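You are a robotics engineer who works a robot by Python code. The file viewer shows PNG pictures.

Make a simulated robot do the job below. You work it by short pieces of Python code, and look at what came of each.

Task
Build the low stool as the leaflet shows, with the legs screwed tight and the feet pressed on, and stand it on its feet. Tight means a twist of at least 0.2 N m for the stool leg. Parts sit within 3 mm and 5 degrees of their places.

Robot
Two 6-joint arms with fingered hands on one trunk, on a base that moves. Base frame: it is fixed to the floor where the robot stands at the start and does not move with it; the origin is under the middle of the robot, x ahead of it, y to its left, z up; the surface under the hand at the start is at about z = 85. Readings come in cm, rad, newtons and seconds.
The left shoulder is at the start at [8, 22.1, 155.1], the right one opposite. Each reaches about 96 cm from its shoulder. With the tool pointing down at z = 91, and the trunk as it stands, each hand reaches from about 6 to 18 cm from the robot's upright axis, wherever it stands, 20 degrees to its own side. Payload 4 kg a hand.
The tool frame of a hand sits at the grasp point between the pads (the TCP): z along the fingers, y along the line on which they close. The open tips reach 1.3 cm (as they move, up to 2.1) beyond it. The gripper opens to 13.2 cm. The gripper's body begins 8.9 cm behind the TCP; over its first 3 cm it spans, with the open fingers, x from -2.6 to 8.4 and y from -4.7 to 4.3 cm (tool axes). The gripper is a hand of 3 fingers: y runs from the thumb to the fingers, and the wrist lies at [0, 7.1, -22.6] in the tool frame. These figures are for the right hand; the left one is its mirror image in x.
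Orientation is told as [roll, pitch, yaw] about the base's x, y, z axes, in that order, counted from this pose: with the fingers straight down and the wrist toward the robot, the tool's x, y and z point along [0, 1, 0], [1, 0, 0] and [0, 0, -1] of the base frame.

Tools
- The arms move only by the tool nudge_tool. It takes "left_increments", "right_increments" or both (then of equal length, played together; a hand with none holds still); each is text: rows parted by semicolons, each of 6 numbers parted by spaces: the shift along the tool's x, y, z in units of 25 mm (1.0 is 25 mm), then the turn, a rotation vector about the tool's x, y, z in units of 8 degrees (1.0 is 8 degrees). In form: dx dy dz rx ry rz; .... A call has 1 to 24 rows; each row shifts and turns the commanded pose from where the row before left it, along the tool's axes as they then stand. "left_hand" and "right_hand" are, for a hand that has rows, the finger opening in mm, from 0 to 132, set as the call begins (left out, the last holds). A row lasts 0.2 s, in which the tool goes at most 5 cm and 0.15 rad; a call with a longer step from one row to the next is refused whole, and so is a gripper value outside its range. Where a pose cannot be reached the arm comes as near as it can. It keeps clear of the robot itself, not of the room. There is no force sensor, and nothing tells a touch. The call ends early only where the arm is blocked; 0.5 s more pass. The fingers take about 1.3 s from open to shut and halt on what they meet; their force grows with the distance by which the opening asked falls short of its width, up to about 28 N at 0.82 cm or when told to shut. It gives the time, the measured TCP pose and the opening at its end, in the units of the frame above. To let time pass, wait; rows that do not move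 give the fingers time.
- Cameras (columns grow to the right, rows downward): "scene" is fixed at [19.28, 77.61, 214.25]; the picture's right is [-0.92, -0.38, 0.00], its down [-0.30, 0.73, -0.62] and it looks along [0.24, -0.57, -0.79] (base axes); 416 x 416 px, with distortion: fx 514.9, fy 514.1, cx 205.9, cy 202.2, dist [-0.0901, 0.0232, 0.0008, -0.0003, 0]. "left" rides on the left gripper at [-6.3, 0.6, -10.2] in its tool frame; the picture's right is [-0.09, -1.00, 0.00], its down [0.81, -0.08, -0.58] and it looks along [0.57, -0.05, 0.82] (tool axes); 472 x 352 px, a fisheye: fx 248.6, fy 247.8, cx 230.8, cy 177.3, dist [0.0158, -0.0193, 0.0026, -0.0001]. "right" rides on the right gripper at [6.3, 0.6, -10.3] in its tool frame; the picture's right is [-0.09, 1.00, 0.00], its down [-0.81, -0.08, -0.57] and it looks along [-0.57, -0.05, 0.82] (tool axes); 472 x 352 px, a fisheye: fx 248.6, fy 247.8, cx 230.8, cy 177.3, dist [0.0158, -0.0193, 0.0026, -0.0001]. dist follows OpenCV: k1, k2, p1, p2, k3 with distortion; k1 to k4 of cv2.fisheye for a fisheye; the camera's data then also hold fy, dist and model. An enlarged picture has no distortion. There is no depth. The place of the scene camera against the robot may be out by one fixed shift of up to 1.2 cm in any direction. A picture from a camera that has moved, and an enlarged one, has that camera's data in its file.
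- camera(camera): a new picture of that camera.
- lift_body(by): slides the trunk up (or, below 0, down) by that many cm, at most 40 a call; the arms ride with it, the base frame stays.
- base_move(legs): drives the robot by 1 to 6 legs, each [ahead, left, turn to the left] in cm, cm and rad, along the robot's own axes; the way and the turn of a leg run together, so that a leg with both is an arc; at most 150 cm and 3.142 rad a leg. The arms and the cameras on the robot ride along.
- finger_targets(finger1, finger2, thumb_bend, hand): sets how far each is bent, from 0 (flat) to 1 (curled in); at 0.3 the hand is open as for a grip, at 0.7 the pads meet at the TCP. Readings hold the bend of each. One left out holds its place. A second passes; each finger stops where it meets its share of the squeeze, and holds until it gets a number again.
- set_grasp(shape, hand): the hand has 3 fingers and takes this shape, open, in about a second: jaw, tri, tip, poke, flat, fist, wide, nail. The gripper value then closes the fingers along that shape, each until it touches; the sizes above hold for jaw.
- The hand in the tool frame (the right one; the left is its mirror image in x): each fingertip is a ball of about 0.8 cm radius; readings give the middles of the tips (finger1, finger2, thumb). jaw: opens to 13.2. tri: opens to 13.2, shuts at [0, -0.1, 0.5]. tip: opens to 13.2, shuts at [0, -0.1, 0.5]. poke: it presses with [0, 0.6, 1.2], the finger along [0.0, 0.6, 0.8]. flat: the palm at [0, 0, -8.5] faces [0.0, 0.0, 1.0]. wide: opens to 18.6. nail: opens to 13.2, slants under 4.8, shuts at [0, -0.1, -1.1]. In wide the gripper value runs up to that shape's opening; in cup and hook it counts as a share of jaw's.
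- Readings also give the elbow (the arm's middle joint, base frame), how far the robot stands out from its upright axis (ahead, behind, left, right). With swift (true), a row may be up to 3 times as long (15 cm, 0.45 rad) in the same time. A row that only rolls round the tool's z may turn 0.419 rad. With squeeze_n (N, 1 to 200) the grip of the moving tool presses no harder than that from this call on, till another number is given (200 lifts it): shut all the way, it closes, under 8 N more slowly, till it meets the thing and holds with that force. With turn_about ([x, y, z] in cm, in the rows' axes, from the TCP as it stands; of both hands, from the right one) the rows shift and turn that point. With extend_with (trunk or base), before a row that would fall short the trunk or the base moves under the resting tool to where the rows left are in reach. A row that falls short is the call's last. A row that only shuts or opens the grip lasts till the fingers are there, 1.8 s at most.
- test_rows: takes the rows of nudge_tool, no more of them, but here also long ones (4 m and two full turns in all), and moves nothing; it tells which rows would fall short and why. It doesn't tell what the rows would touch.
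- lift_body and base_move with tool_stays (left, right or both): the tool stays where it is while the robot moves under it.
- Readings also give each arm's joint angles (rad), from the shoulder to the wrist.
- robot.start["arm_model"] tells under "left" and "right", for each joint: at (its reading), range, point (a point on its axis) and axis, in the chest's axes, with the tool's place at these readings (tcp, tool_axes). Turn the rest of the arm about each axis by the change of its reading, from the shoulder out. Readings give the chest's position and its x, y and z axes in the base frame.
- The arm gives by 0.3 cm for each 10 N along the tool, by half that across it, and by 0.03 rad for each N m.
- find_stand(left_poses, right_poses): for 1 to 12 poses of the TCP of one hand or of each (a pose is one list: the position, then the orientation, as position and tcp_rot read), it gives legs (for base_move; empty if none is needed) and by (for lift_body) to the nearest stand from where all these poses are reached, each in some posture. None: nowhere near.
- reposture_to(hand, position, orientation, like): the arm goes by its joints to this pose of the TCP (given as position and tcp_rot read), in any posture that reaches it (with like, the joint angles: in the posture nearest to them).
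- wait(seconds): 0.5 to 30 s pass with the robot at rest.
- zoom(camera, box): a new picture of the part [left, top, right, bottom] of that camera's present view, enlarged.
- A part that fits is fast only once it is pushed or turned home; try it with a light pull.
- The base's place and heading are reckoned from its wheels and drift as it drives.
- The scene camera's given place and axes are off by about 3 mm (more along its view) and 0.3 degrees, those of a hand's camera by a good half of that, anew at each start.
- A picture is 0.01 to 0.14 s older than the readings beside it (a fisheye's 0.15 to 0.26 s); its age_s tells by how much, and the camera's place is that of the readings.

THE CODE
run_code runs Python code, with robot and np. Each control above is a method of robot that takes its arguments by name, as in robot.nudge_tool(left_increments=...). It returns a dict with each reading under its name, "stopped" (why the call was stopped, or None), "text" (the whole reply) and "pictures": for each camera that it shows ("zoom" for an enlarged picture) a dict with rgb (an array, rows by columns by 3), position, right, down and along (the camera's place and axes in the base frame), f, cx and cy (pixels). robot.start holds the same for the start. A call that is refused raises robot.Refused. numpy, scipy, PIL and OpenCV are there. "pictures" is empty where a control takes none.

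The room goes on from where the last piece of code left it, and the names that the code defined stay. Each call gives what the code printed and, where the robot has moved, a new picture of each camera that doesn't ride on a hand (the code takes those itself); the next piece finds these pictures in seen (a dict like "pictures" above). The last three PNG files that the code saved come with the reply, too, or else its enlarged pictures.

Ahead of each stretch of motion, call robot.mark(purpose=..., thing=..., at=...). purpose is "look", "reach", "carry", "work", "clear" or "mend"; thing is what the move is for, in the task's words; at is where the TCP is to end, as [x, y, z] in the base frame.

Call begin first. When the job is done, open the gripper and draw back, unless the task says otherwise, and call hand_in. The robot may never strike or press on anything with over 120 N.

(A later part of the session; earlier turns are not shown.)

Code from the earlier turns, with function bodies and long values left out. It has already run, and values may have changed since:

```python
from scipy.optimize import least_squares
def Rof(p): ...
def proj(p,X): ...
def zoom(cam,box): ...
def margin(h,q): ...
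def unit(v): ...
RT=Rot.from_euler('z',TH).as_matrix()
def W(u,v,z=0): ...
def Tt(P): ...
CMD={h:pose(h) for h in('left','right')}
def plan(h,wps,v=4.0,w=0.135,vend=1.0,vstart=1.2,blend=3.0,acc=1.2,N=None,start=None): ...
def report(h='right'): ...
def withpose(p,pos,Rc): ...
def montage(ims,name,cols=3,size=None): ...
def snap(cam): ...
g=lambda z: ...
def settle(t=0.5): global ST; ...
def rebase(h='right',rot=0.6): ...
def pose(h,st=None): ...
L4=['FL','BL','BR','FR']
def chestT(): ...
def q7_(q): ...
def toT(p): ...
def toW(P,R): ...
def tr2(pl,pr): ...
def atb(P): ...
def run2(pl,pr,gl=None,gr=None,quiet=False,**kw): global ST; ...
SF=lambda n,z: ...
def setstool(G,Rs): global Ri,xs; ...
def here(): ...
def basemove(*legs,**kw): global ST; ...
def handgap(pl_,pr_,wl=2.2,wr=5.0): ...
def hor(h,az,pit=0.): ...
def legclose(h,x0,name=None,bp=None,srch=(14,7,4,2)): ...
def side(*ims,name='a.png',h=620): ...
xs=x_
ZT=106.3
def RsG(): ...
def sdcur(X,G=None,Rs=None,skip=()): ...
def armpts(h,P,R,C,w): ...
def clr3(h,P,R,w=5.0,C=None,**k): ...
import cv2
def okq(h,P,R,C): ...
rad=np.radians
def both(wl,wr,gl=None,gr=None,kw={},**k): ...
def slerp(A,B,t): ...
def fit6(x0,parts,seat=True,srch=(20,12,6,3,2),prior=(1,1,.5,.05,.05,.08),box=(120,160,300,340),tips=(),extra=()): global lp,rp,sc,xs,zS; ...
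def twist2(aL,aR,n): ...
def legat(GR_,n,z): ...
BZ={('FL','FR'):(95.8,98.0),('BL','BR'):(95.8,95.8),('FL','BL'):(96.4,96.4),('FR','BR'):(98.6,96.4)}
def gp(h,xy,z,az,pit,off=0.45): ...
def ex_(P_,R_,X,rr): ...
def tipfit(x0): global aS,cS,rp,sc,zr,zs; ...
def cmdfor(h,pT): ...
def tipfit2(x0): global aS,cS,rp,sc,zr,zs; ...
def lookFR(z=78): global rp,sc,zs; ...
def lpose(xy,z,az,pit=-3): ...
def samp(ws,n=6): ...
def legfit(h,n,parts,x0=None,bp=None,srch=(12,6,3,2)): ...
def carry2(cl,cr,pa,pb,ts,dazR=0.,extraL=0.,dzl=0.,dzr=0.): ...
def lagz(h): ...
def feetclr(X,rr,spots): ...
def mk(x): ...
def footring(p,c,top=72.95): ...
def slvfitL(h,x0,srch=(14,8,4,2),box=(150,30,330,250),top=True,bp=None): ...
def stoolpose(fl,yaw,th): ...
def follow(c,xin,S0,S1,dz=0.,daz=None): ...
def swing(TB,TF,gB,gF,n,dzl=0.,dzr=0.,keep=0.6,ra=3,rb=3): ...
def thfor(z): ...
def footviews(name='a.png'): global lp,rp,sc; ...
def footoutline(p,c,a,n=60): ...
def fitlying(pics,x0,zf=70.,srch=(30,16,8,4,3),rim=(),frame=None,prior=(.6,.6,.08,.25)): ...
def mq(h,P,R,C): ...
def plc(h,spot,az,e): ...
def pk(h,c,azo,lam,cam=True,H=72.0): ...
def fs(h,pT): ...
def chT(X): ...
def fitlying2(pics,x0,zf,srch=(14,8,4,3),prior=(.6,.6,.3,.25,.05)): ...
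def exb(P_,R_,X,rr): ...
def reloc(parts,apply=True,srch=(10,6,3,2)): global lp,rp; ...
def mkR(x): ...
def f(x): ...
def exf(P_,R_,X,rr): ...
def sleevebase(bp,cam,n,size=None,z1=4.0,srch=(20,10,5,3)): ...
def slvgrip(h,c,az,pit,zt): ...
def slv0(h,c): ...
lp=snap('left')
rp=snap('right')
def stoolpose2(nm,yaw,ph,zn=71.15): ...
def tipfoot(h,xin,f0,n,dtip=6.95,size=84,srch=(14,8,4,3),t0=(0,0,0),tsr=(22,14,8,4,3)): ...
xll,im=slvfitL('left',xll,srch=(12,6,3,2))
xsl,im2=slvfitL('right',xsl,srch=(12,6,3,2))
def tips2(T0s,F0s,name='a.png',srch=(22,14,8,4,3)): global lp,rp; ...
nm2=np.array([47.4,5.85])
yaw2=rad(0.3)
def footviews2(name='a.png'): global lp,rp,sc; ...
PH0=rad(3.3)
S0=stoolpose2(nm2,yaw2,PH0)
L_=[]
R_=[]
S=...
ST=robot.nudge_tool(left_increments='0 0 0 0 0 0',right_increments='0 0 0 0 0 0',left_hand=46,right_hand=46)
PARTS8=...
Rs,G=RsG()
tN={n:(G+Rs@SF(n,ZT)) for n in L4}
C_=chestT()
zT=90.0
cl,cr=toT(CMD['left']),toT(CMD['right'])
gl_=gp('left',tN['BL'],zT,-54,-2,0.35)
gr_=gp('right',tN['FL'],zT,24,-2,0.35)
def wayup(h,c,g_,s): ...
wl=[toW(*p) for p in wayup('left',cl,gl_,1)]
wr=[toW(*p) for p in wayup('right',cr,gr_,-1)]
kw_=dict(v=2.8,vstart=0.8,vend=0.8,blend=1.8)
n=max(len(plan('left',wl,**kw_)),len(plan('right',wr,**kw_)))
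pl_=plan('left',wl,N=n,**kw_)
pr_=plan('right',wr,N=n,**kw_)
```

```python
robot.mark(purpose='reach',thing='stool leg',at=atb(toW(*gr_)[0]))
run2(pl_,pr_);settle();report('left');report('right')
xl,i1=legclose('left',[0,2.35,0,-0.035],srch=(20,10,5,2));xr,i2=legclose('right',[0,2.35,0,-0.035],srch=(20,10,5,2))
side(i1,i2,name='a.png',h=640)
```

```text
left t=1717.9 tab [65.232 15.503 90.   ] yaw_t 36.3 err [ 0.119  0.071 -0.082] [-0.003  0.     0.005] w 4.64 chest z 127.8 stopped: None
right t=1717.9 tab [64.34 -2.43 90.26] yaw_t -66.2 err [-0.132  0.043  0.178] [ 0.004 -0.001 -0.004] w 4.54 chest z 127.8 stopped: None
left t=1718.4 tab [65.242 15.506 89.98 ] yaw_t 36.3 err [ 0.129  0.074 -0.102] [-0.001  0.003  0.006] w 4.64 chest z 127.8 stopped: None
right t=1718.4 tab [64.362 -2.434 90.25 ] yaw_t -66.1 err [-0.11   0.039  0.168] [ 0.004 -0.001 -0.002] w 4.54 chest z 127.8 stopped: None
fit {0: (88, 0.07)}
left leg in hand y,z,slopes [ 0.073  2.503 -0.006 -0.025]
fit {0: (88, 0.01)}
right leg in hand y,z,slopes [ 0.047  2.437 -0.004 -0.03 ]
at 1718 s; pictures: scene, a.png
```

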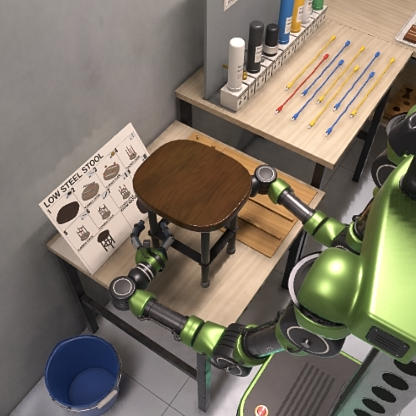

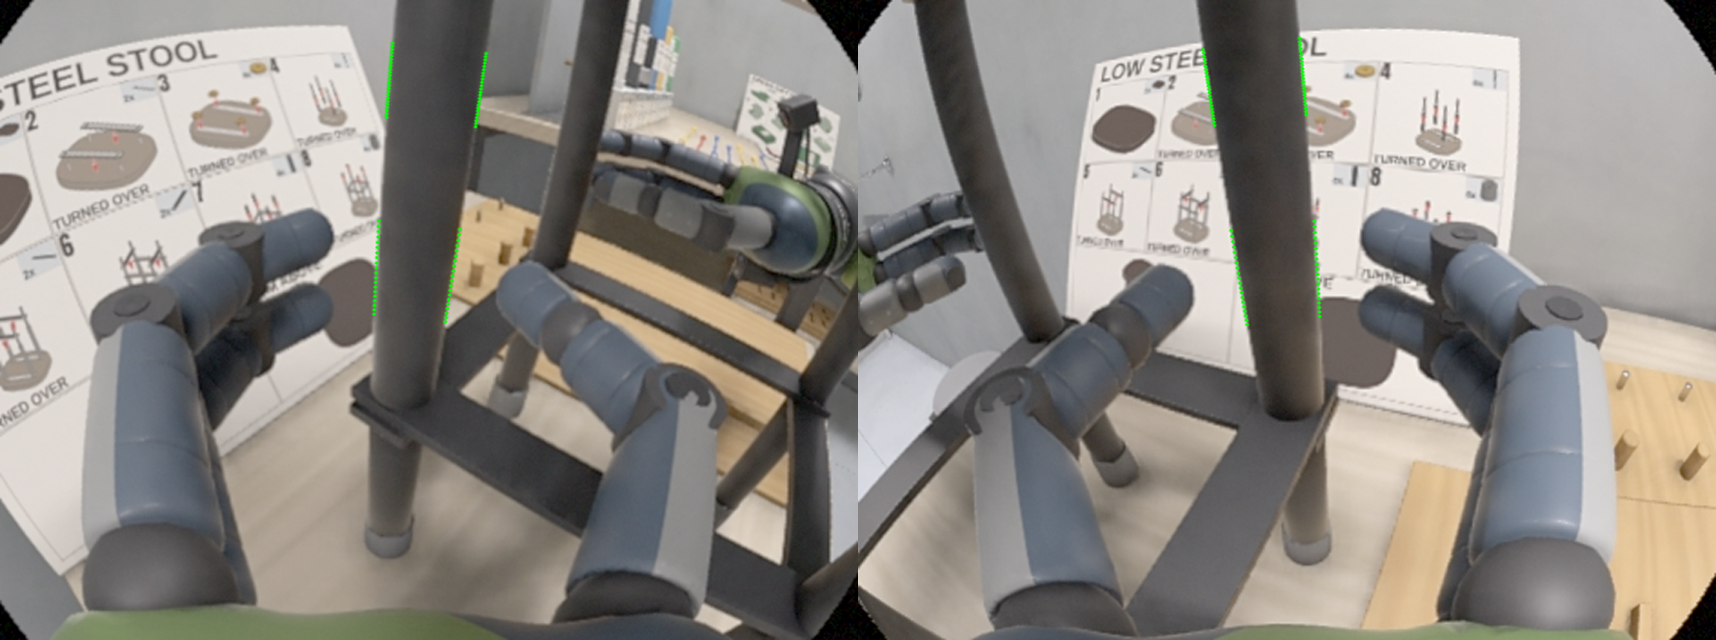

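```python
cl,cr=toT(CMD['left']),toT(CMD['right'])
both([toW(cl[0]+unit(cl[1][:,2]*[1,1,0])*2.1+cl[1][:,1]*0.07,cl[1])],[toW(cr[0]+unit(cr[1][:,2]*[1,1,0])*2.05+cr[1][:,1]*0.05,cr[1])],v=1.3,vstart=0.8,vend=0.45);settle()
xl,i1=legclose('left',[0,0.4,0,-0.03]);xr,i2=legclose('right',[0,0.4,0,-0.03]);lag_free=(lagz('left'),lagz('right'))
assert abs(xl[0])<0.35 and abs(xr[0])<0.35 and -0.1<xl[1]<0.7 and -0.1<xr[1]<0.7
ST=robot.nudge_tool(left_increments='0 0 0 0 0 0',right_increments='0 0 0 0 0 0',left_hand=0,right_hand=0,squeeze_n=200);settle()
xl,i1=legclose('left',xl);xr,i2=legclose('right',xr);print(ST['left_width'],ST['right_width'],lag_free,lagz('left'),lagz('right'),ST['left_fingertips'],ST['right_fingertips'])
def unwrap(h,x,t0=2.2,t1=6.4,half=1.15,n=(260,240)):
    """leg surface against world azimuth (columns) and height (rows), seen by the hand's own camera"""
    bp=snap(h);P,R=pose(h);sg=1 if h=='right' else -1;f=lambda t:P+R@np.array([sg*t,x[0]+x[2]*t,x[1]+x[3]*t]);A,B=f(t0),f(t1);uv=proj(bp,f((t0+t1)/2))
    z=withpose(zoom(h,(uv[0]-55,max(0,uv[1]-55),uv[0]+55,max(0,uv[1]-55)+110)),bp['position'],Rof(bp));v=bp['position']-A;az0=np.arctan2(*Tt(v)[1::-1])
    az=az0+np.linspace(-half,half,n[1]);ts=np.linspace(1,0,n[0]);X=(A+(B-A)*ts[:,None])[:,None]+1.24*(np.c_[np.cos(az),np.sin(az),0*az]@RT.T)[None]
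    q=proj(z,X.reshape(-1,3)).reshape(n[0],n[1],2).astype(np.float32);return cv2.remap(z['rgb'],q[...,0],q[...,1],cv2.INTER_LINEAR).astype(np.float32),az0,Tt(A)[2]
def hp(im):
    a=im.mean(2);a=cv2.GaussianBlur(a,(0,0),1.5)-cv2.GaussianBlur(a,(0,0),9);return np.repeat(np.clip(128+a/a[:,20:-20].std()*45,0,255).astype(np.uint8)[...,None],3,2)
u0={h:unwrap(h,x) for h,x in(('left',xl),('right',xr))}
side(*[i for h in u0 for i in(np.clip(u0[h][0]*2.2,0,255).astype(np.uint8),hp(u0[h][0]))],name='a.png',h=500)
```

```text
left t=1719.3 tab [66.417 13.854 90.05 ] yaw_t 36.3 err [ 0.013  0.08  -0.032] [-0.001  0.003  0.006] w 4.64 chest z 127.8 stopped: None
right t=1719.3 tab [66.262 -1.729 90.3  ] yaw_t -66.1 err [-0.103 -0.045  0.218] [ 0.004 -0.001 -0.002] w 4.54 chest z 127.8 stopped: None
fit {0: (88, 0.05)}
left leg in hand y,z,slopes [ 0.037  0.4   -0.006 -0.027]
fit {0: (88, 0.04)}
right leg in hand y,z,slopes [ 0.011  0.37  -0.005 -0.026]
fit {0: (88, 0.23)}
left leg in hand y,z,slopes [ 0.051  0.46  -0.004 -0.039]
fit {0: (85, 0.03)}
right leg in hand y,z,slopes [ 0.06   0.378 -0.003 -0.04 ]
2.27 1.97 (np.float64(0.005920461086810235), np.float64(-0.0018455257562217536)) 0.003920462718754149 -0.0038455235140233035 [[-1.24, 1.73, 0.51], [1.18, 1.69, 0.45], [0.03, -1.84, 0.26]] [[1.12, 1.67, 0.47], [-1.16, 1.67, 0.47], [-0.06, -1.86, 0.28]]
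at 1722 s; pictures: scene, a.png
```

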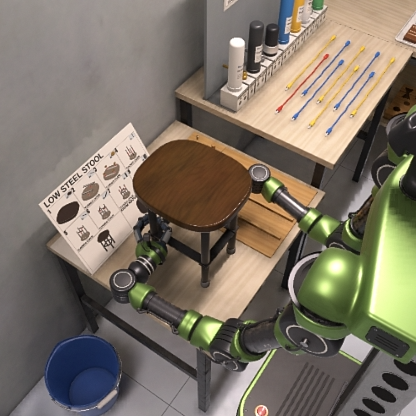

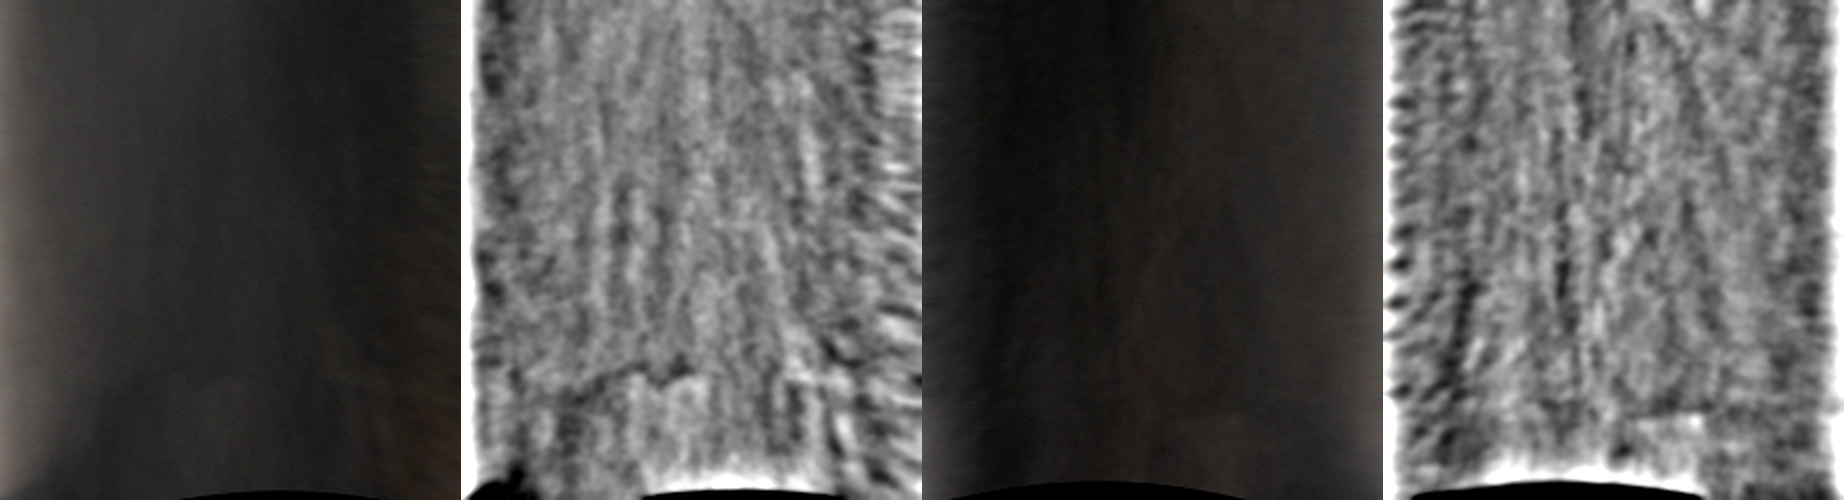

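```python
robot.mark(purpose='work',thing='stool leg',at=atb(CMD['right'][0]))
b0=(lagz('left'),lagz('right'));E0={h:Tt(pose(h)[0]-CMD[h][0]) for h in CMD}
def show(tag):
    print(tag,'lag change L %.4f R %.4f'%(lagz('left')-b0[0],lagz('right')-b0[1]),'w',ST['left_width'],ST['right_width']);print('  L',ST['left_fingertips'],' R',ST['right_fingertips'])
twist2(0.28,0.24,5);show('mid');settle();show('mid settled')
xl,i1=legclose('left',xl);xr,i2=legclose('right',xr)
u1={h:unwrap(h,x) for h,x in(('left',xl),('right',xr))}
twist2(0.26,0.23,5);show('end');settle();show('end settled')
xl,i1=legclose('left',xl);xr,i2=legclose('right',xr)
u2={h:unwrap(h,x) for h,x in(('left',xl),('right',xr))}
for h in u0: print(h,[round(float(u[h][1]),3) for u in(u0,u1,u2)],[round(float(u[h][2]),2) for u in(u0,u1,u2)])
montage([hp(u[h][0]) for h in u0 for u in(u0,u1,u2)],'a.png',cols=3,size=500)
```

```text
left t=1723.9 tab [66.286 13.692 90.16 ] yaw_t 51.6 err [-0.036  0.018  0.078] [ 0.     0.005 -0.007] w 2.28 chest z 127.8 stopped: None
right t=1723.9 tab [66.587 -1.741 90.29 ] yaw_t -53.0 err [0.188 0.029 0.208] [ 0.005 -0.001 -0.014] w 2.05 chest z 127.8 stopped: None
mid lag change L -0.0110 R -0.0100 w 2.28 2.05
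  L [[-1.26, 1.78, 0.62], [1.17, 1.87, 0.44], [-0.03, -1.72, 0.2]]  R [[1.16, 1.62, 0.38], [-1.17, 1.54, 0.32], [-0.02, -2.02, 0.43]]
mid settled lag change L -0.0110 R -0.0080 w 2.23 2.05
  L [[-1.26, 1.78, 0.62], [1.17, 1.87, 0.44], [-0.03, -1.72, 0.2]]  R [[1.16, 1.62, 0.38], [-1.17, 1.54, 0.32], [-0.02, -2.02, 0.43]]
fit {0: (88, 0.03)}
left leg in hand y,z,slopes [ 0.223  0.356 -0.007 -0.04 ]
fit {0: (88, 0.03)}
right leg in hand y,z,slopes [-0.139  0.427 -0.003 -0.043]
left t=1726.0 tab [66.271 13.636 90.15 ] yaw_t 66.6 err [-0.053  0.07   0.068] [-0.001  0.003 -0.006] w 2.22 chest z 127.8 stopped: None
right t=1726.0 tab [66.587 -1.741 90.3  ] yaw_t -39.8 err [0.098 0.078 0.218] [ 0.007  0.005 -0.013] w 2.05 chest z 127.8 stopped: None
end lag change L -0.0100 R -0.0090 w 2.22 2.05
  L [[-1.26, 1.78, 0.62], [1.19, 1.74, 0.42], [-0.03, -1.72, 0.2]]  R [[1.15, 1.46, 0.35], [-1.21, 1.58, 0.45], [0.03, -1.85, 0.34]]
end settled lag change L -0.0090 R -0.0060 w 2.22 2.05
  L [[-1.26, 1.78, 0.62], [1.19, 1.74, 0.42], [-0.03, -1.72, 0.2]]  R [[1.15, 1.46, 0.35], [-1.21, 1.58, 0.45], [0.03, -1.85, 0.34]]
fit {0: (88, 0.23)}
left leg in hand y,z,slopes [ 0.206  0.491 -0.009 -0.056]
fit {0: (87, 0.03)}
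right leg in hand y,z,slopes [-0.147  0.273 -0.004 -0.049]
left [2.154, 2.438, 2.699] [92.22, 92.35, 92.26]
right [-2.666, -2.415, -2.179] [92.45, 92.49, 92.49]
at 1727 s; pictures: scene, a.png
```

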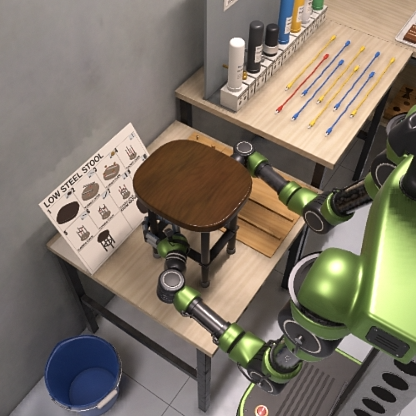

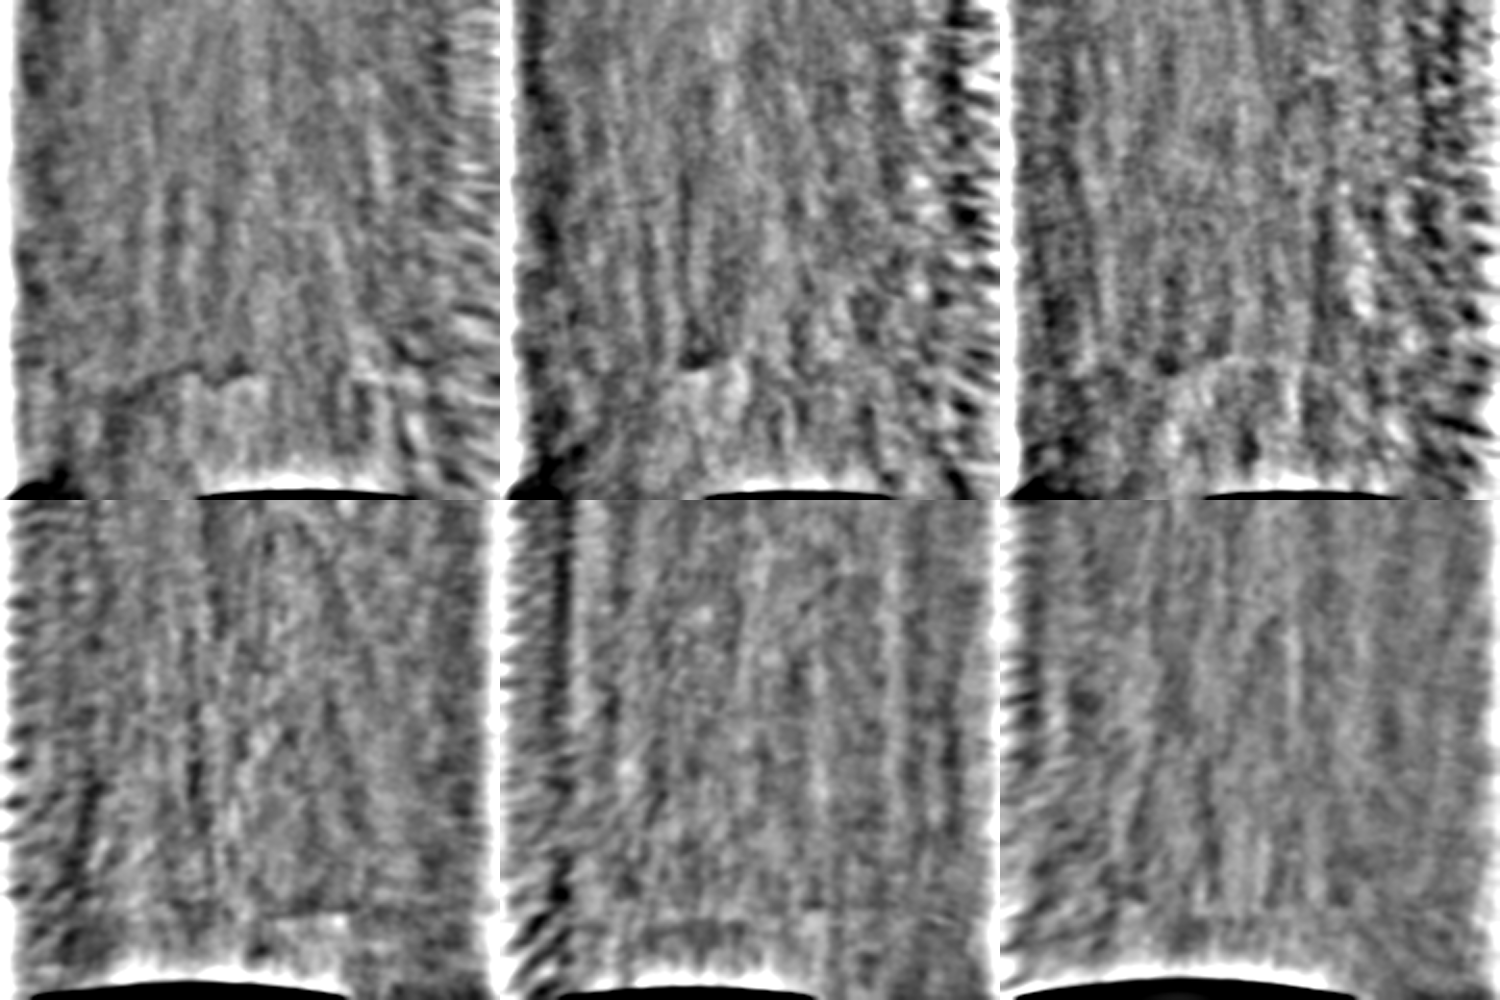

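```python
b1=(lagz('left'),lagz('right'))
robot.mark(purpose='clear',thing='stool leg',at=atb(CMD['right'][0]-CMD['right'][1][:,2]*4))
ST=robot.nudge_tool(left_increments='0 0 0 0 0 0',right_increments='0 0 0 0 0 0',left_hand=48,right_hand=48);settle()
print('spring-back L %.4f R %.4f'%(lagz('left')-b1[0],lagz('right')-b1[1]),'free lag',lagz('left'),lagz('right'))
PARTS9={'scene':[('BR',80,92.5,1.24),('FR',96,103,1.25),('BR',96,103,1.25),('BL',96,103,1.24)],'right':[('BL',76,93,1.24),('FL',81,93.2,1.24)],'left':[('FL',76,93,1.24),('BL',81,93.2,1.24)]}
fit6(xs,PARTS9,srch=(8,5,3,2),box=(110,120,290,300),tips=[(n,70.95) for n in L4])
```

```text
spring-back L 0.0120 R 0.0090 free lag 0.006919341292299173 -0.0008497445859364775
fit {0: (256, 0.74), 1: (134, 0.51), 2: (138, 0.27)}
planar [57.03  5.99] yaw 0.2 tilt 0.1 {'FL': [66.54, -1.53, 70.96], 'BL': [66.47, 13.52, 70.94], 'BR': [47.5, 13.41, 70.94], 'FR': [47.6, -1.59, 70.96]}
left BR in tool [  0.    -7.42 -17.34] [ 0.999 -0.     0.04 ]
right FR in tool [  0.   -14.76 -11.64] [-0.999  0.008  0.032]
at 1728 s; pictures: scene, b.png, a.png
```

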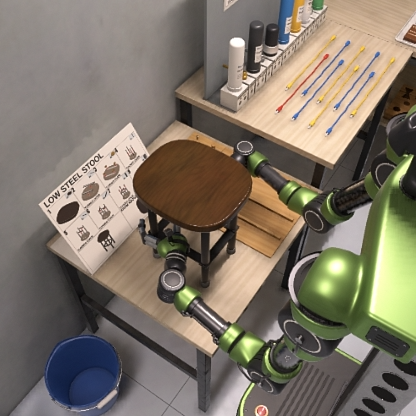

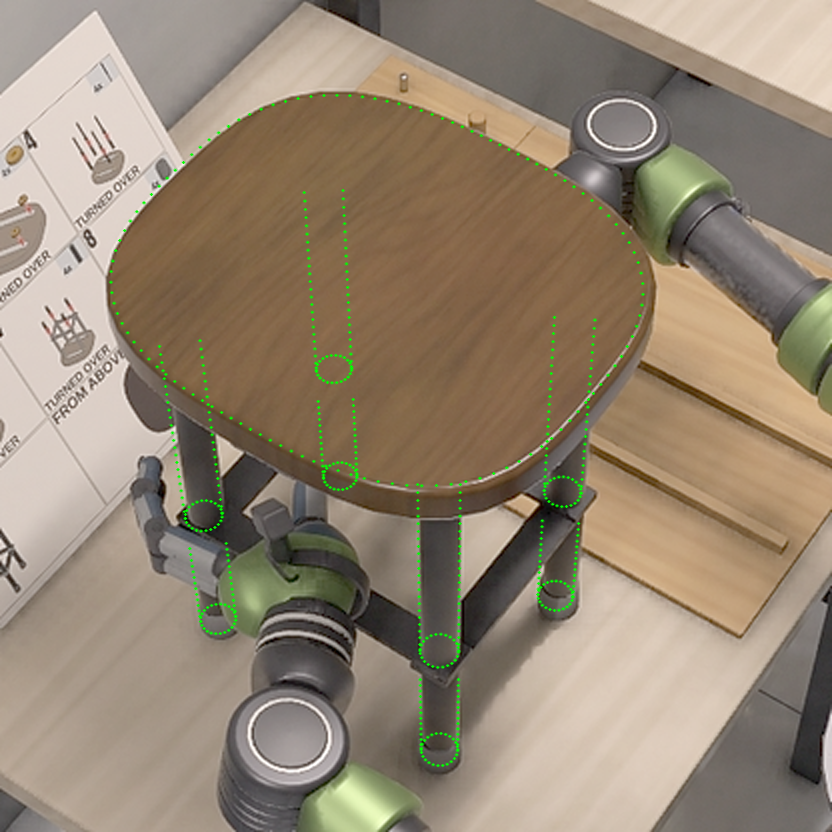

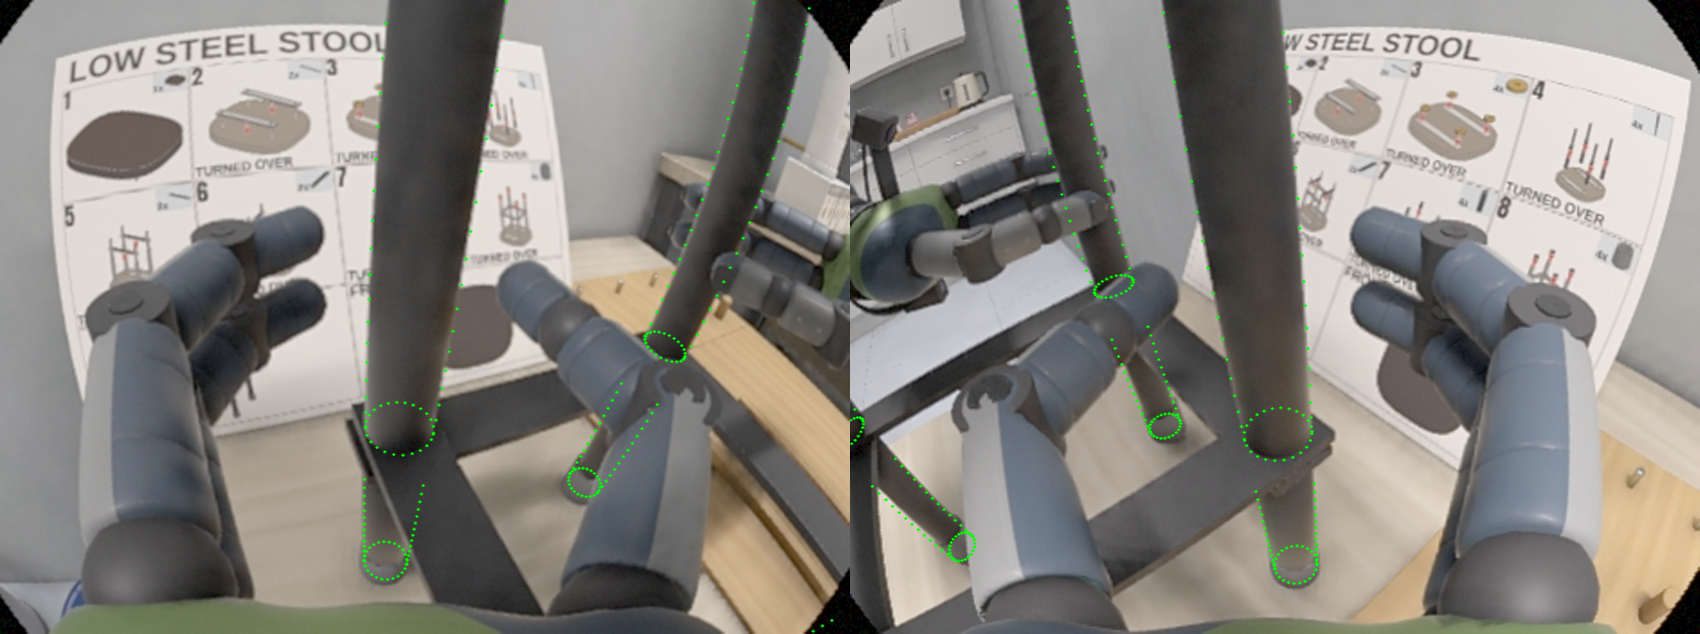

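```python
Rs,G=RsG();tN={n:(G+Rs@SF(n,ZT)) for n in L4};C_=chestT()
for a in(-50,-42,-30,-15,-5): p=gp('left',tN['BR'],zT,a,-2,0.35);print('L',a,mq('left',*p,C_),clr3('left',*p,w=4.6,skip=('BR',)))
for a in(0,8,20,32,40): p=gp('right',tN['FR'],zT,a,-2,0.35);print('R',a,mq('right',*p,C_),clr3('right',*p,w=4.6,skip=('FR',)))
```

```text
L -50 (array([ 0.06, -0.22,  1.91,  1.55, -1.64,  0.14]), 0.35) (4.1, 16.0, 0.37)
L -42 (array([ 0.01, -0.3 ,  1.98,  1.53, -1.45,  0.14]), 0.27) (4.2, 15.7, 0.56)
L -30 (array([-0.11, -0.4 ,  2.05,  1.5 , -1.12,  0.13]), 0.27) (4.3, 15.5, 0.51)
L -15 (array([-0.37, -0.48,  2.1 ,  1.44, -0.6 ,  0.16]), 0.44) (4.3, 16.1, 0.46)
L -5 (array([-0.57, -0.48,  2.1 ,  1.22, -0.23,  0.38]), 0.46) (4.4, 16.7, 0.46)
R 0 (array([-0.11, -0.59,  2.16,  1.52, -0.58,  0.07]), 0.27) (4.4, 15.5, 0.4)
R 8 (array([ 0.07, -0.56,  2.14,  1.52, -0.91,  0.07]), 0.12) (4.4, 15.0, 0.42)
R 20 (array([ 0.26, -0.46,  2.09,  1.53, -1.31,  0.09]), 0.01) (4.3, 14.2, 0.47)
R 32 (array([ 0.37, -0.34,  2.01,  1.55, -1.63,  0.12]), 0.1) (4.2, 13.6, 0.38)
R 40 (array([ 0.4 , -0.26,  1.94,  1.57, -1.8 ,  0.14]), 0.21) (4.2, 12.8, 0.21)
at 1728 s; pictures: none, as the robot has not moved
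```

```python
cl,cr=toT(CMD['left']),toT(CMD['right'])
gl_=gp('left',tN['BR'],zT,-44,-2,0.35);gr_=gp('right',tN['FR'],zT,4,-2,0.35)
def route(h,c,g_,x0,need=2.0,w=4.8,pit=-2):
    w1=(c[0]-c[1][:,2]*3.3,c[1]);w6=(g_[0]-g_[1][:,2]*2.2,g_[1]);n=len(x0)//3
    mk=lambda x:[w1]+[(np.r_[x[3*i:3*i+2],zT],hor(h,rad(x[3*i+2]*10),rad(pit))) for i in range(n)]+[w6]
    def f(x):
        r=[]
        for p in samp(mk(x))[:-2]:
            X,rr,q,ex=armpts(h,*p,C_,w);r+=[max(0,need-(sdcur(X)-rr).min()),20*max(0,0.16-margin(h,q7_(q)))]
        return np.r_[r,0.12*(x-x0)]
    x=least_squares(f,x0).x;print(x.round(1));return [toW(*p) for p in mk(x)]
wl=route('left',cl,gl_,np.array([57,20,-3.0,48,22.5,-3.8,43.5,18,-4.4]));wr=route('right',cr,gr_,np.array([57,-9,4.0,46,-10,2.4,42,-3.5,0.8]))
kw_=dict(v=3.2,vstart=0.8,vend=0.8,blend=2.2);n=max(len(plan('left',wl,**kw_)),len(plan('right',wr,**kw_)));pl_=plan('left',wl,N=n,**kw_);pr_=plan('right',wr,N=n,**kw_)
for a,b_ in zip(pl_,pr_):print(Tt(a[0]).round(1),clr3('left',*toT(a),w=4.8),'|',Tt(b_[0]).round(1),clr3('right',*toT(b_),w=4.8),round(float(okq('right',*toT(b_),C_)),2),round(handgap(a,b_,4.8,4.8),1))
ex_l=[toW(*gp('left',tN['BR'],zT,a,-2,0.35)) for a in(-44,-34,-24,-13)];ex_r=[toW(*gp('right',tN['FR'],zT,a,-2,0.35)) for a in(4,14,24,35)]
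print(tr2(pl_+ex_l,pr_+ex_r)[:300],[round(handgap(a,b_,4.8,4.8),1) for a,b_ in zip(ex_l,ex_r)])
```

```text
[57.  20.  -3.  48.  22.5 -3.8 43.5 18.  -4.4]
[ 57.1  -8.8   2.4  46.  -10.    2.4  42.   -3.5   0.8]
[65.3 14.  90.1] (1.1, 15.3, 0.9) | [65.7 -2.8 90.1] (1.2, 12.3, 0.14) 0.14 9.2
[63.6 14.8 90.2] (1.6, 15.5, 0.85) | [64.  -4.6 90.2] (2.6, 10.9, 0.13) 0.13 11.6
[61.5 16.3 90.1] (2.5, 15.7, 0.8) | [61.9 -5.9 90.1] (4.6, 11.0, 0.22) 0.22 14.3
[59.5 18.  90.1] (3.5, 15.8, 0.77) | [59.9 -7.1 90.1] (5.0, 10.7, 0.32) 0.32 16.9
[57.4 19.5 90. ] (3.1, 16.2, 0.69) | [57.9 -8.3 90. ] (3.8, 10.3, 0.42) 0.42 19.3
[54.9 20.6 90. ] (2.9, 16.4, 0.59) | [54.9 -9.1 90. ] (2.6, 10.3, 0.44) 0.39 21.1
[52.4 21.3 90. ] (2.8, 16.4, 0.5) | [51.9 -9.4 90. ] (2.2, 10.1, 0.38) 0.27 22.3
[49.8 22.  90. ] (3.7, 16.5, 0.41) | [48.8 -9.7 90. ] (2.8, 10.4, 0.32) 0.15 23.4
[47.3 21.6 90. ] (3.7, 16.5, 0.34) | [45.9 -9.3 90. ] (3.1, 12.3, 0.3) -0.02 22.7
[45.3 19.8 90. ] (3.4, 16.4, 0.33) | [44.1 -6.9 90. ] (2.5, 15.6, 0.44) -0.21 18.4
[44.1 17.7 90. ] (3.5, 16.5, 0.35) | [42.6 -4.2 90. ] (3.1, 15.7, 0.37) -0.14 13.4
[45.  16.  90.1] (2.3, 16.3, 0.41) | [43.9 -2.4 90.1] (2.2, 15.7, 0.37) 0.1 9.7
[45.7 15.2 90.1] (1.6, 16.1, 0.45) | [45.1 -1.8 90.1] (1.7, 15.8, 0.38) 0.18 8.1
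right hand would fall short: row 10, 11, 12, 13, 14, 15, 16 (row 10: the arm would meet the robot's body; short by 2.7 cm and 0.105 rad; another posture of the arm reaches the last pose; with extend_with the robot looks for a place from which the rows are in reach)
left fingertips at the last pose,  [np.float64(6.4), np.float64(6.5), np.float64(6.3), np.float64(6.5)]
at 1728 s; pictures: scene
```

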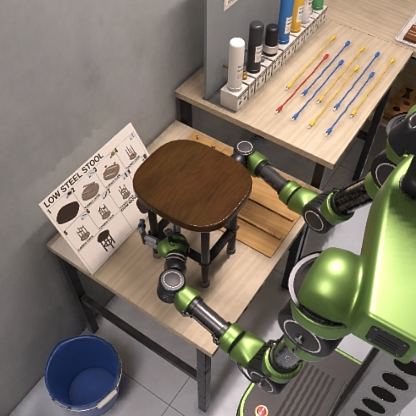

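```python
oL=(np.array([56.5,21.3,zT]),hor('left',rad(-36),rad(-2)));oR=(np.array([56.5,-9.6,zT]),hor('right',rad(22),rad(-2)))
wl=[toW(cl[0]-cl[1][:,2]*3.3,cl[1]),toW(*oL)];wr=[toW(cr[0]-cr[1][:,2]*3.3,cr[1]),toW(*oR)]
kw_=dict(v=3.0,vstart=0.8,vend=1.0,blend=2.0);n=max(len(plan('left',wl,**kw_)),len(plan('right',wr,**kw_)));pl_=plan('left',wl,N=n,**kw_);pr_=plan('right',wr,N=n,**kw_)
print([clr3('left',*toT(a),w=4.8)[0] for a in pl_],[clr3('right',*toT(a),w=4.8)[0] for a in pr_])
dd=np.array([[clr3(h,p[0]-[d,0,0],p[1],w=4.8,C=(C_[0]-[d,0,0],C_[1]))[:2] for h,p in(('left',oL),('right',oR))] for d in np.linspace(0,13,10)]);print(dd.min(0))
assert dd.min()>1.8
run2(pl_,pr_)
robot.mark(purpose='reach',thing='stool leg',at=atb(toW(*gr_)[0]))
basemove([-13,0,0]);settle();rebase('left');rebase('right')
xo=reloc({'left':[('FL',77,93,1.24),('BL',77,93,1.24),('FR',80,93,1.24)],'right':[('FL',78,93,1.24),('BL',78,93,1.24),('BR',80,93,1.24)]});print(here())
```

```text
[1.2, 1.8, 3.2, 4.2, 4.1, 4.5] [1.2, 2.8, 4.9, 4.9, 4.0, 3.7]
[[ 2.9 16.4]
 [ 2.2 10.4]]
left t=1730.3 tab [56.39  21.322 89.94 ] yaw_t 54.2 err [-0.11   0.022 -0.06 ] [-0.002  0.004  0.003] w 4.82 chest z 127.92 stopped: None
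right t=1730.3 tab [56.516 -9.699 90.07 ] yaw_t -68.2 err [ 0.016 -0.099  0.07 ] [ 0.004  0.003 -0.004] w 4.83 chest z 127.92 stopped: None
right t=1732.0 tab [43.315 -9.918 90.26 ] yaw_t -68.3 err [-0.201 -0.071  0.205] [ 0.002  0.004 -0.001] w 4.83 chest z 127.9 stopped: None
left t=1732.0 tab [43.417 21.106 90.04 ] yaw_t 54.0 err [-0.227  0.054 -0.012] [-0.003  0.004  0.004] w 4.82 chest z 127.9 stopped: None
base [-12.384  11.336  -0.002] chest axes: [[0.9616, -0.2745, -0.0003], [0.2745, 0.9616, 0.0001], [0.0003, -0.0002, 1.0]]
fit {0: (207, 0.26), 1: (170, 0.24)}
seen offset [ 0.046 -0.106 -0.002  0.   ]
[-12.365  11.183   0.001]
at 1733 s; pictures: scene, a.png
```

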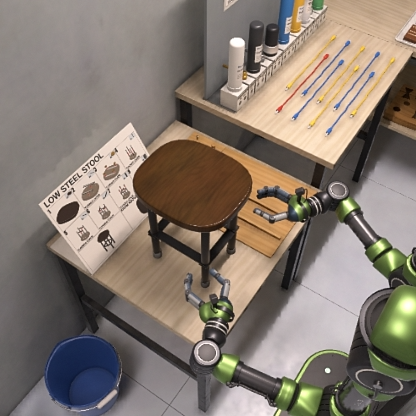

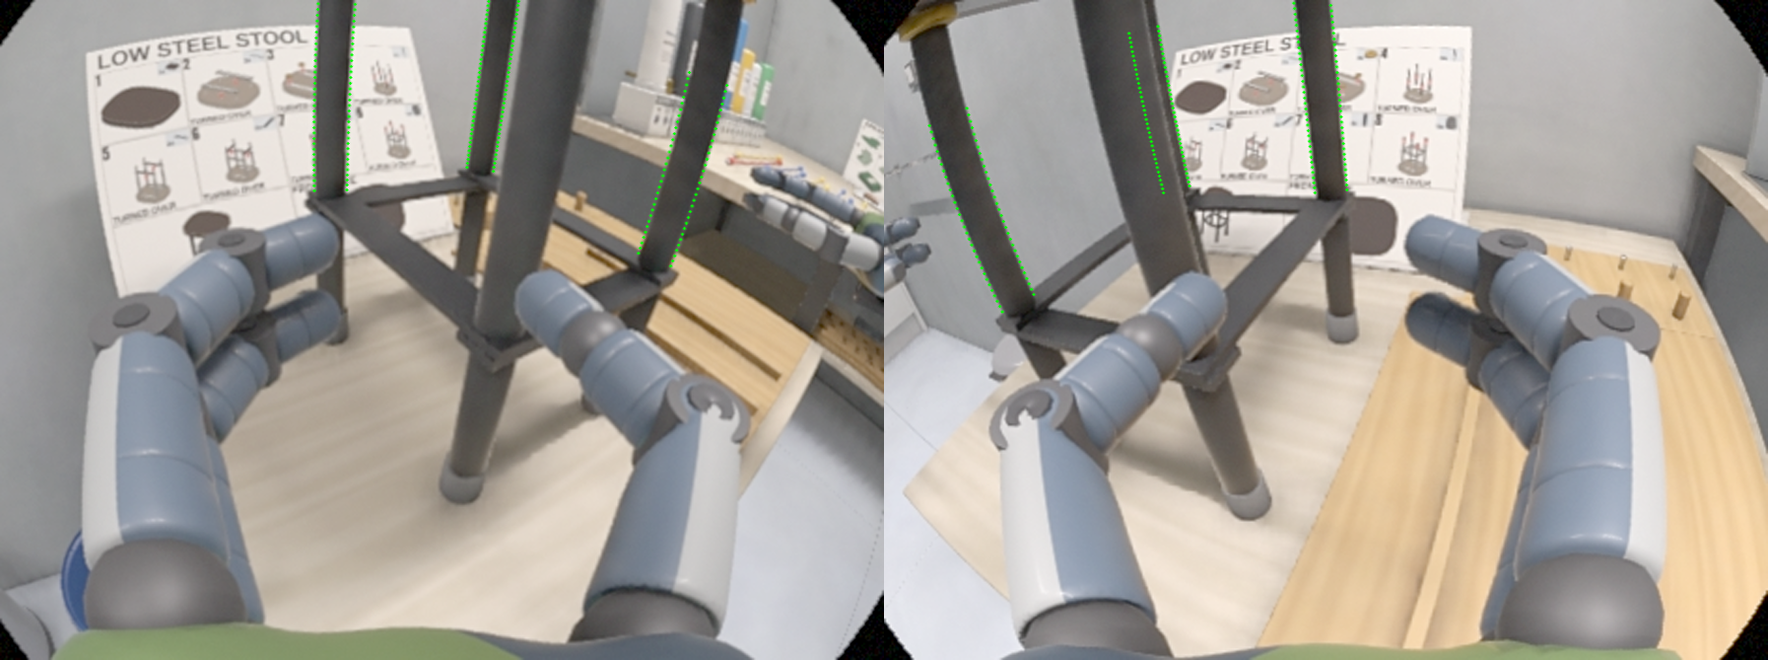

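```python
C_=chestT();gl_=gp('left',tN['BR'],zT,-44,-2,0.38);gr_=gp('right',tN['FR'],zT,6,-2,0.38)
wl=[toW(gl_[0]-gl_[1][:,2]*5.5,gl_[1]),toW(gl_[0]-gl_[1][:,2]*2.0,gl_[1])];wr=[toW(gr_[0]-gr_[1][:,2]*5.5+[0,-0.6,0],gr_[1]),toW(gr_[0]-gr_[1][:,2]*2.0,gr_[1])]
kw_=dict(v=2.6,vstart=0.9,vend=0.7,blend=2.0);n=max(len(plan('left',wl,**kw_)),len(plan('right',wr,**kw_)));pl_=plan('left',wl,N=n,**kw_);pr_=plan('right',wr,N=n,**kw_)
cL=[clr3('left',*toT(a),w=4.8)[0] for a in pl_];cR=[clr3('right',*toT(a),w=4.8)[0] for a in pr_];print(cL,cR)
ex_l=[toW(*gp('left',tN['BR'],zT,a,-2,0.35)) for a in(-44,-34,-24,-12)];ex_r=[toW(*gp('right',tN['FR'],zT,a,-2,0.35)) for a in(6,16,26,38)]
t=tr2(pl_+ex_l,pr_+ex_r);print(t[:200]);assert 'every row' in t and min(cL+cR)>1.2
run2(pl_,pr_);settle()
xl,i1=legclose('left',[0,2.35,0,-0.035],srch=(20,10,5,2));xr,i2=legclose('right',[0,2.35,0,-0.035],srch=(20,10,5,2))
side(i1,i2,name='a.png',h=640)
```

```text
[4.9, 4.3, 3.2, 2.1, 1.6] [4.3, 3.5, 3.5, 2.3, 1.6]
every row is in reach
left fingertips at the last pose, as now bent (base frame): [[52.0, 0.6, 91.2], [52.0, 0.6, 88.8], [48.8, -5.0, 90.0]]
right fingertips at the last pose, as now bent (base frame)
left t=1734.3 tab [45.813 15.024 90.13 ] yaw_t 46.2 err [ 0.022 -0.043  0.047] [-0.002  0.005  0.004] w 4.82 chest z 127.86 stopped: None
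right t=1734.3 tab [45.4  -1.82 90.25] yaw_t -84.1 err [0.169 0.022 0.167] [ 0.    -0.    -0.001] w 4.83 chest z 127.86 stopped: None
fit {0: (88, 0.2)}
left leg in hand y,z,slopes [ 0.337  1.703 -0.005 -0.054]
fit {0: (88, 0.33)}
right leg in hand y,z,slopes [ 0.227  0.861  0.007 -0.085]
at 1735 s; pictures: scene, a.png
```

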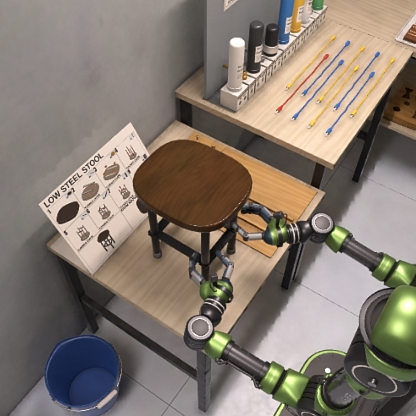

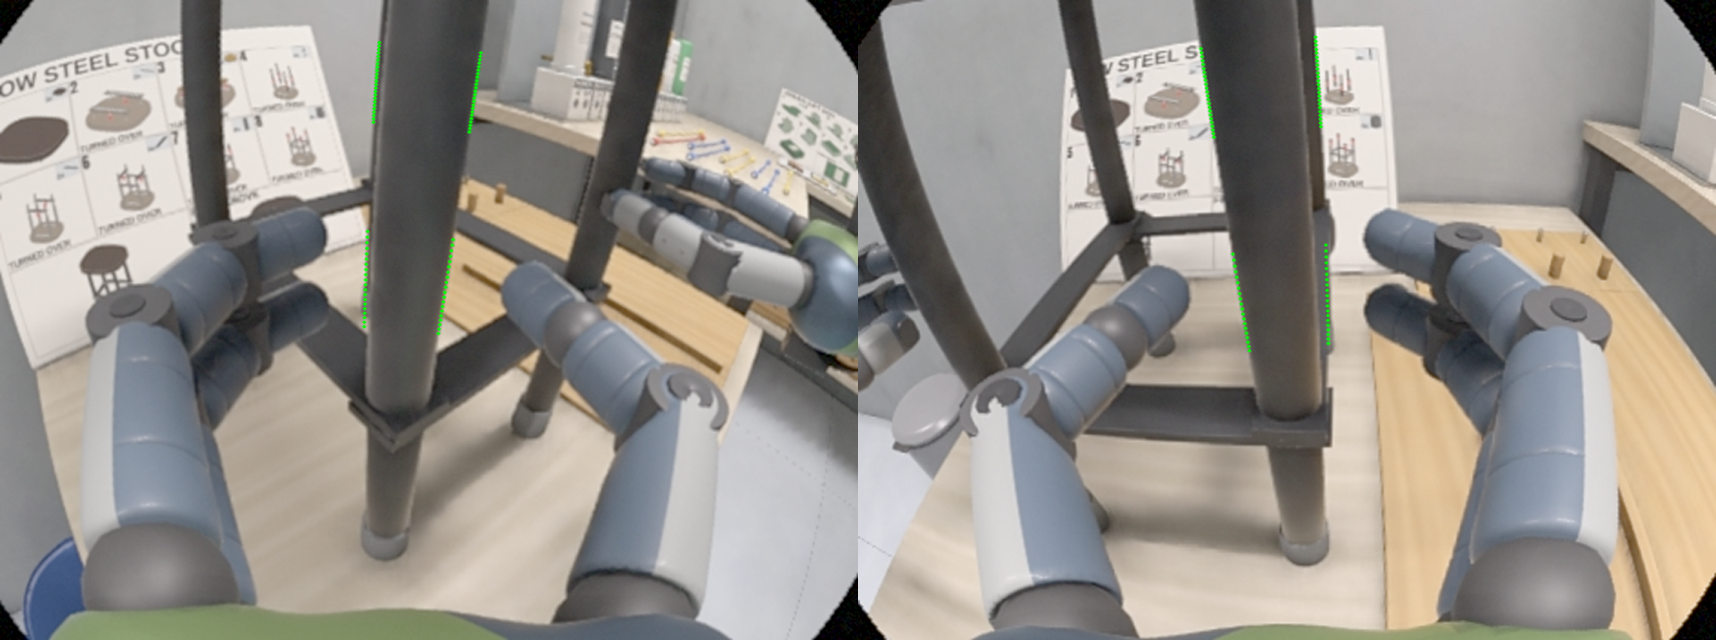

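```python
PARTS10={'scene':[('BR',96,103,1.25),('BL',96,103,1.24),('BL',84,92,1.24)],'right':[('BL',76,93,1.24),('BR',82,92,1.24),('FR',96.5,103.5,1.23)],'left':[('BL',76,91,1.24),('FR',78,87,1.24),('BR',96.5,103.5,1.23),('BR',89,93,1.24)]}
fit6(xs,PARTS10,srch=(5,3,2),box=(110,120,290,300),tips=[(n,70.95) for n in L4])
Rs,G=RsG()
for h,n in(('left','BR'),('right','FR')):
    P,R=toT(pose(h));print(h,(R.T@(legat((G,Rs),n,P[2])-P)).round(2))
```

```text
fit {0: (211, 1.12), 1: (166, 0.22), 2: (157, 0.48)}
planar [57.18  5.95] yaw -0.4 tilt 0.2 {'FL': [66.62, -1.71, 70.97], 'BL': [66.7, 13.34, 70.92], 'BR': [47.73, 13.42, 70.93], 'FR': [47.68, -1.58, 70.97]}
left BR in tool [0.   0.19 2.45] [0.999 0.003 0.039]
right FR in tool [ 0.   -0.07  2.3 ] [-0.999  0.003  0.034]
left [-0.09  0.19  2.45]
right [ 0.08 -0.07  2.29]
at 1735 s; pictures: b.png, a.png
```

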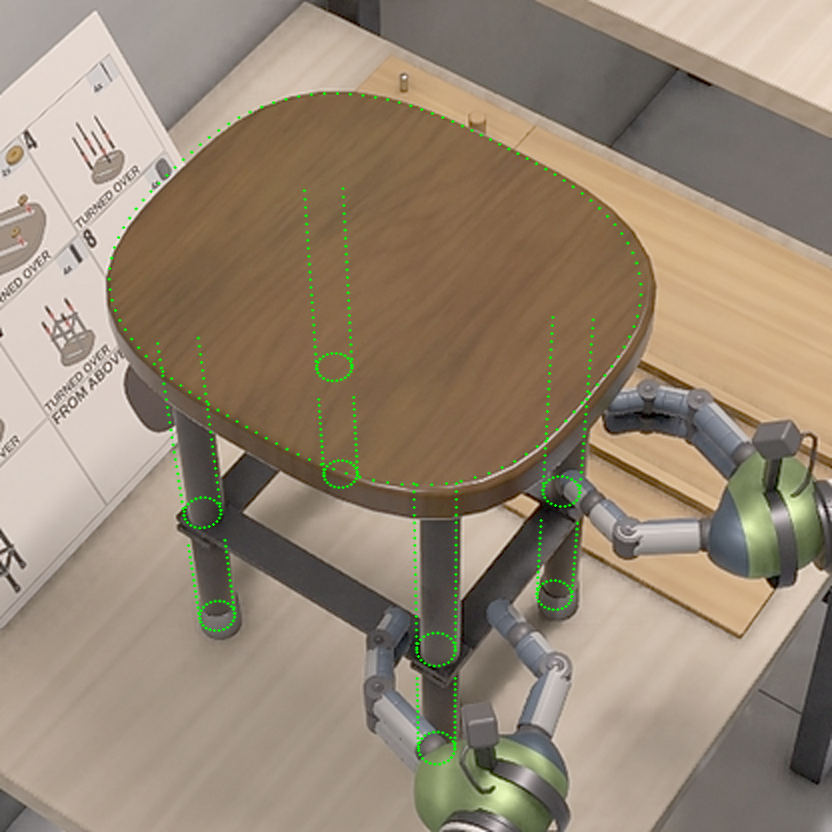

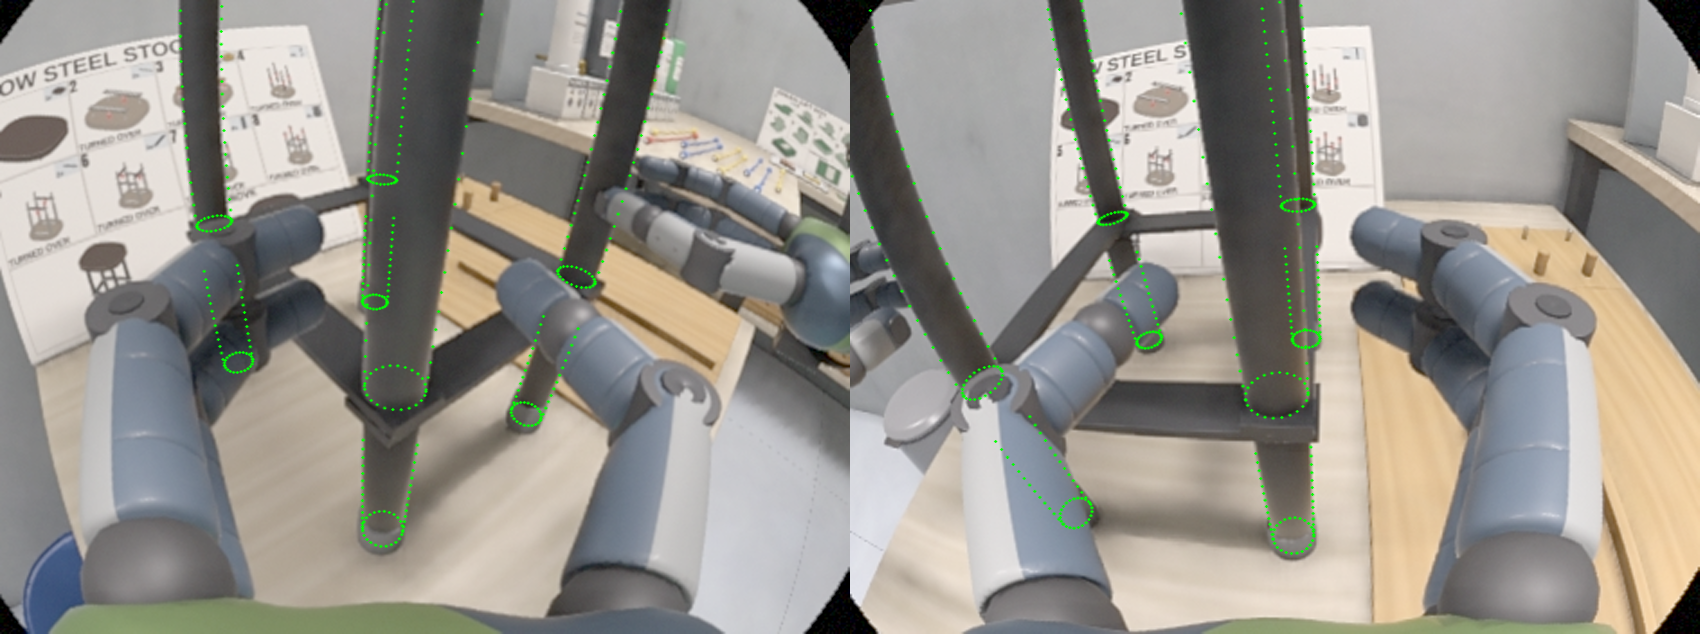

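```python
cl,cr=toT(CMD['left']),toT(CMD['right'])
both([toW(cl[0]+unit(cl[1][:,2]*[1,1,0])*2.05+cl[1][:,1]*0.18,cl[1])],[toW(cr[0]+unit(cr[1][:,2]*[1,1,0])*1.9-cr[1][:,1]*0.05,cr[1])],v=1.3,vstart=0.8,vend=0.45);settle()
lag_free=(lagz('left'),lagz('right'))
def inhand(h,n):
    P,R=toT(pose(h));a=R.T@(legat((G,Rs),n,P[2])-P);return np.array([a[1],a[2],0,-0.035])
xl,xr=inhand('left','BR'),inhand('right','FR');print(xl,xr)
assert abs(xl[0])<0.35 and abs(xr[0])<0.35 and 0.0<xl[1]<0.7 and 0.0<xr[1]<0.7
ST=robot.nudge_tool(left_increments='0 0 0 0 0 0',right_increments='0 0 0 0 0 0',left_hand=0,right_hand=0,squeeze_n=200);settle()
xl,i1=legclose('left',xl,srch=(4,3,2));xr,i2=legclose('right',xr,srch=(4,3,2));print(ST['left_width'],ST['right_width'],lag_free,lagz('left'),lagz('right'))
side(i1,i2,name='a.png',h=640)
```

```text
left t=1735.6 tab [47.418 13.85  90.19 ] yaw_t 46.2 err [0.027 0.078 0.107] [-0.002  0.005  0.004] w 4.82 chest z 127.8 stopped: None
right t=1735.6 tab [47.099 -1.541 90.26 ] yaw_t -84.1 err [-0.016  0.052  0.177] [ 0.    -0.    -0.001] w 4.83 chest z 127.8 stopped: None
[-0.042  0.493  0.    -0.035] [ 0.048  0.6    0.    -0.035]
fit {0: (84, 0.21)}
left leg in hand y,z,slopes [ 0.028  0.186 -0.005 -0.056]
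fit {0: (85, 0.17)}
right leg in hand y,z,slopes [ 0.089  0.323  0.001 -0.048]
2.24 2.18 (np.float64(0.0027956106804251997), np.float64(-0.0012666279897355702)) 0.006799551123318602 -0.0022666279887224483
at 1739 s; pictures: scene, a.png
```

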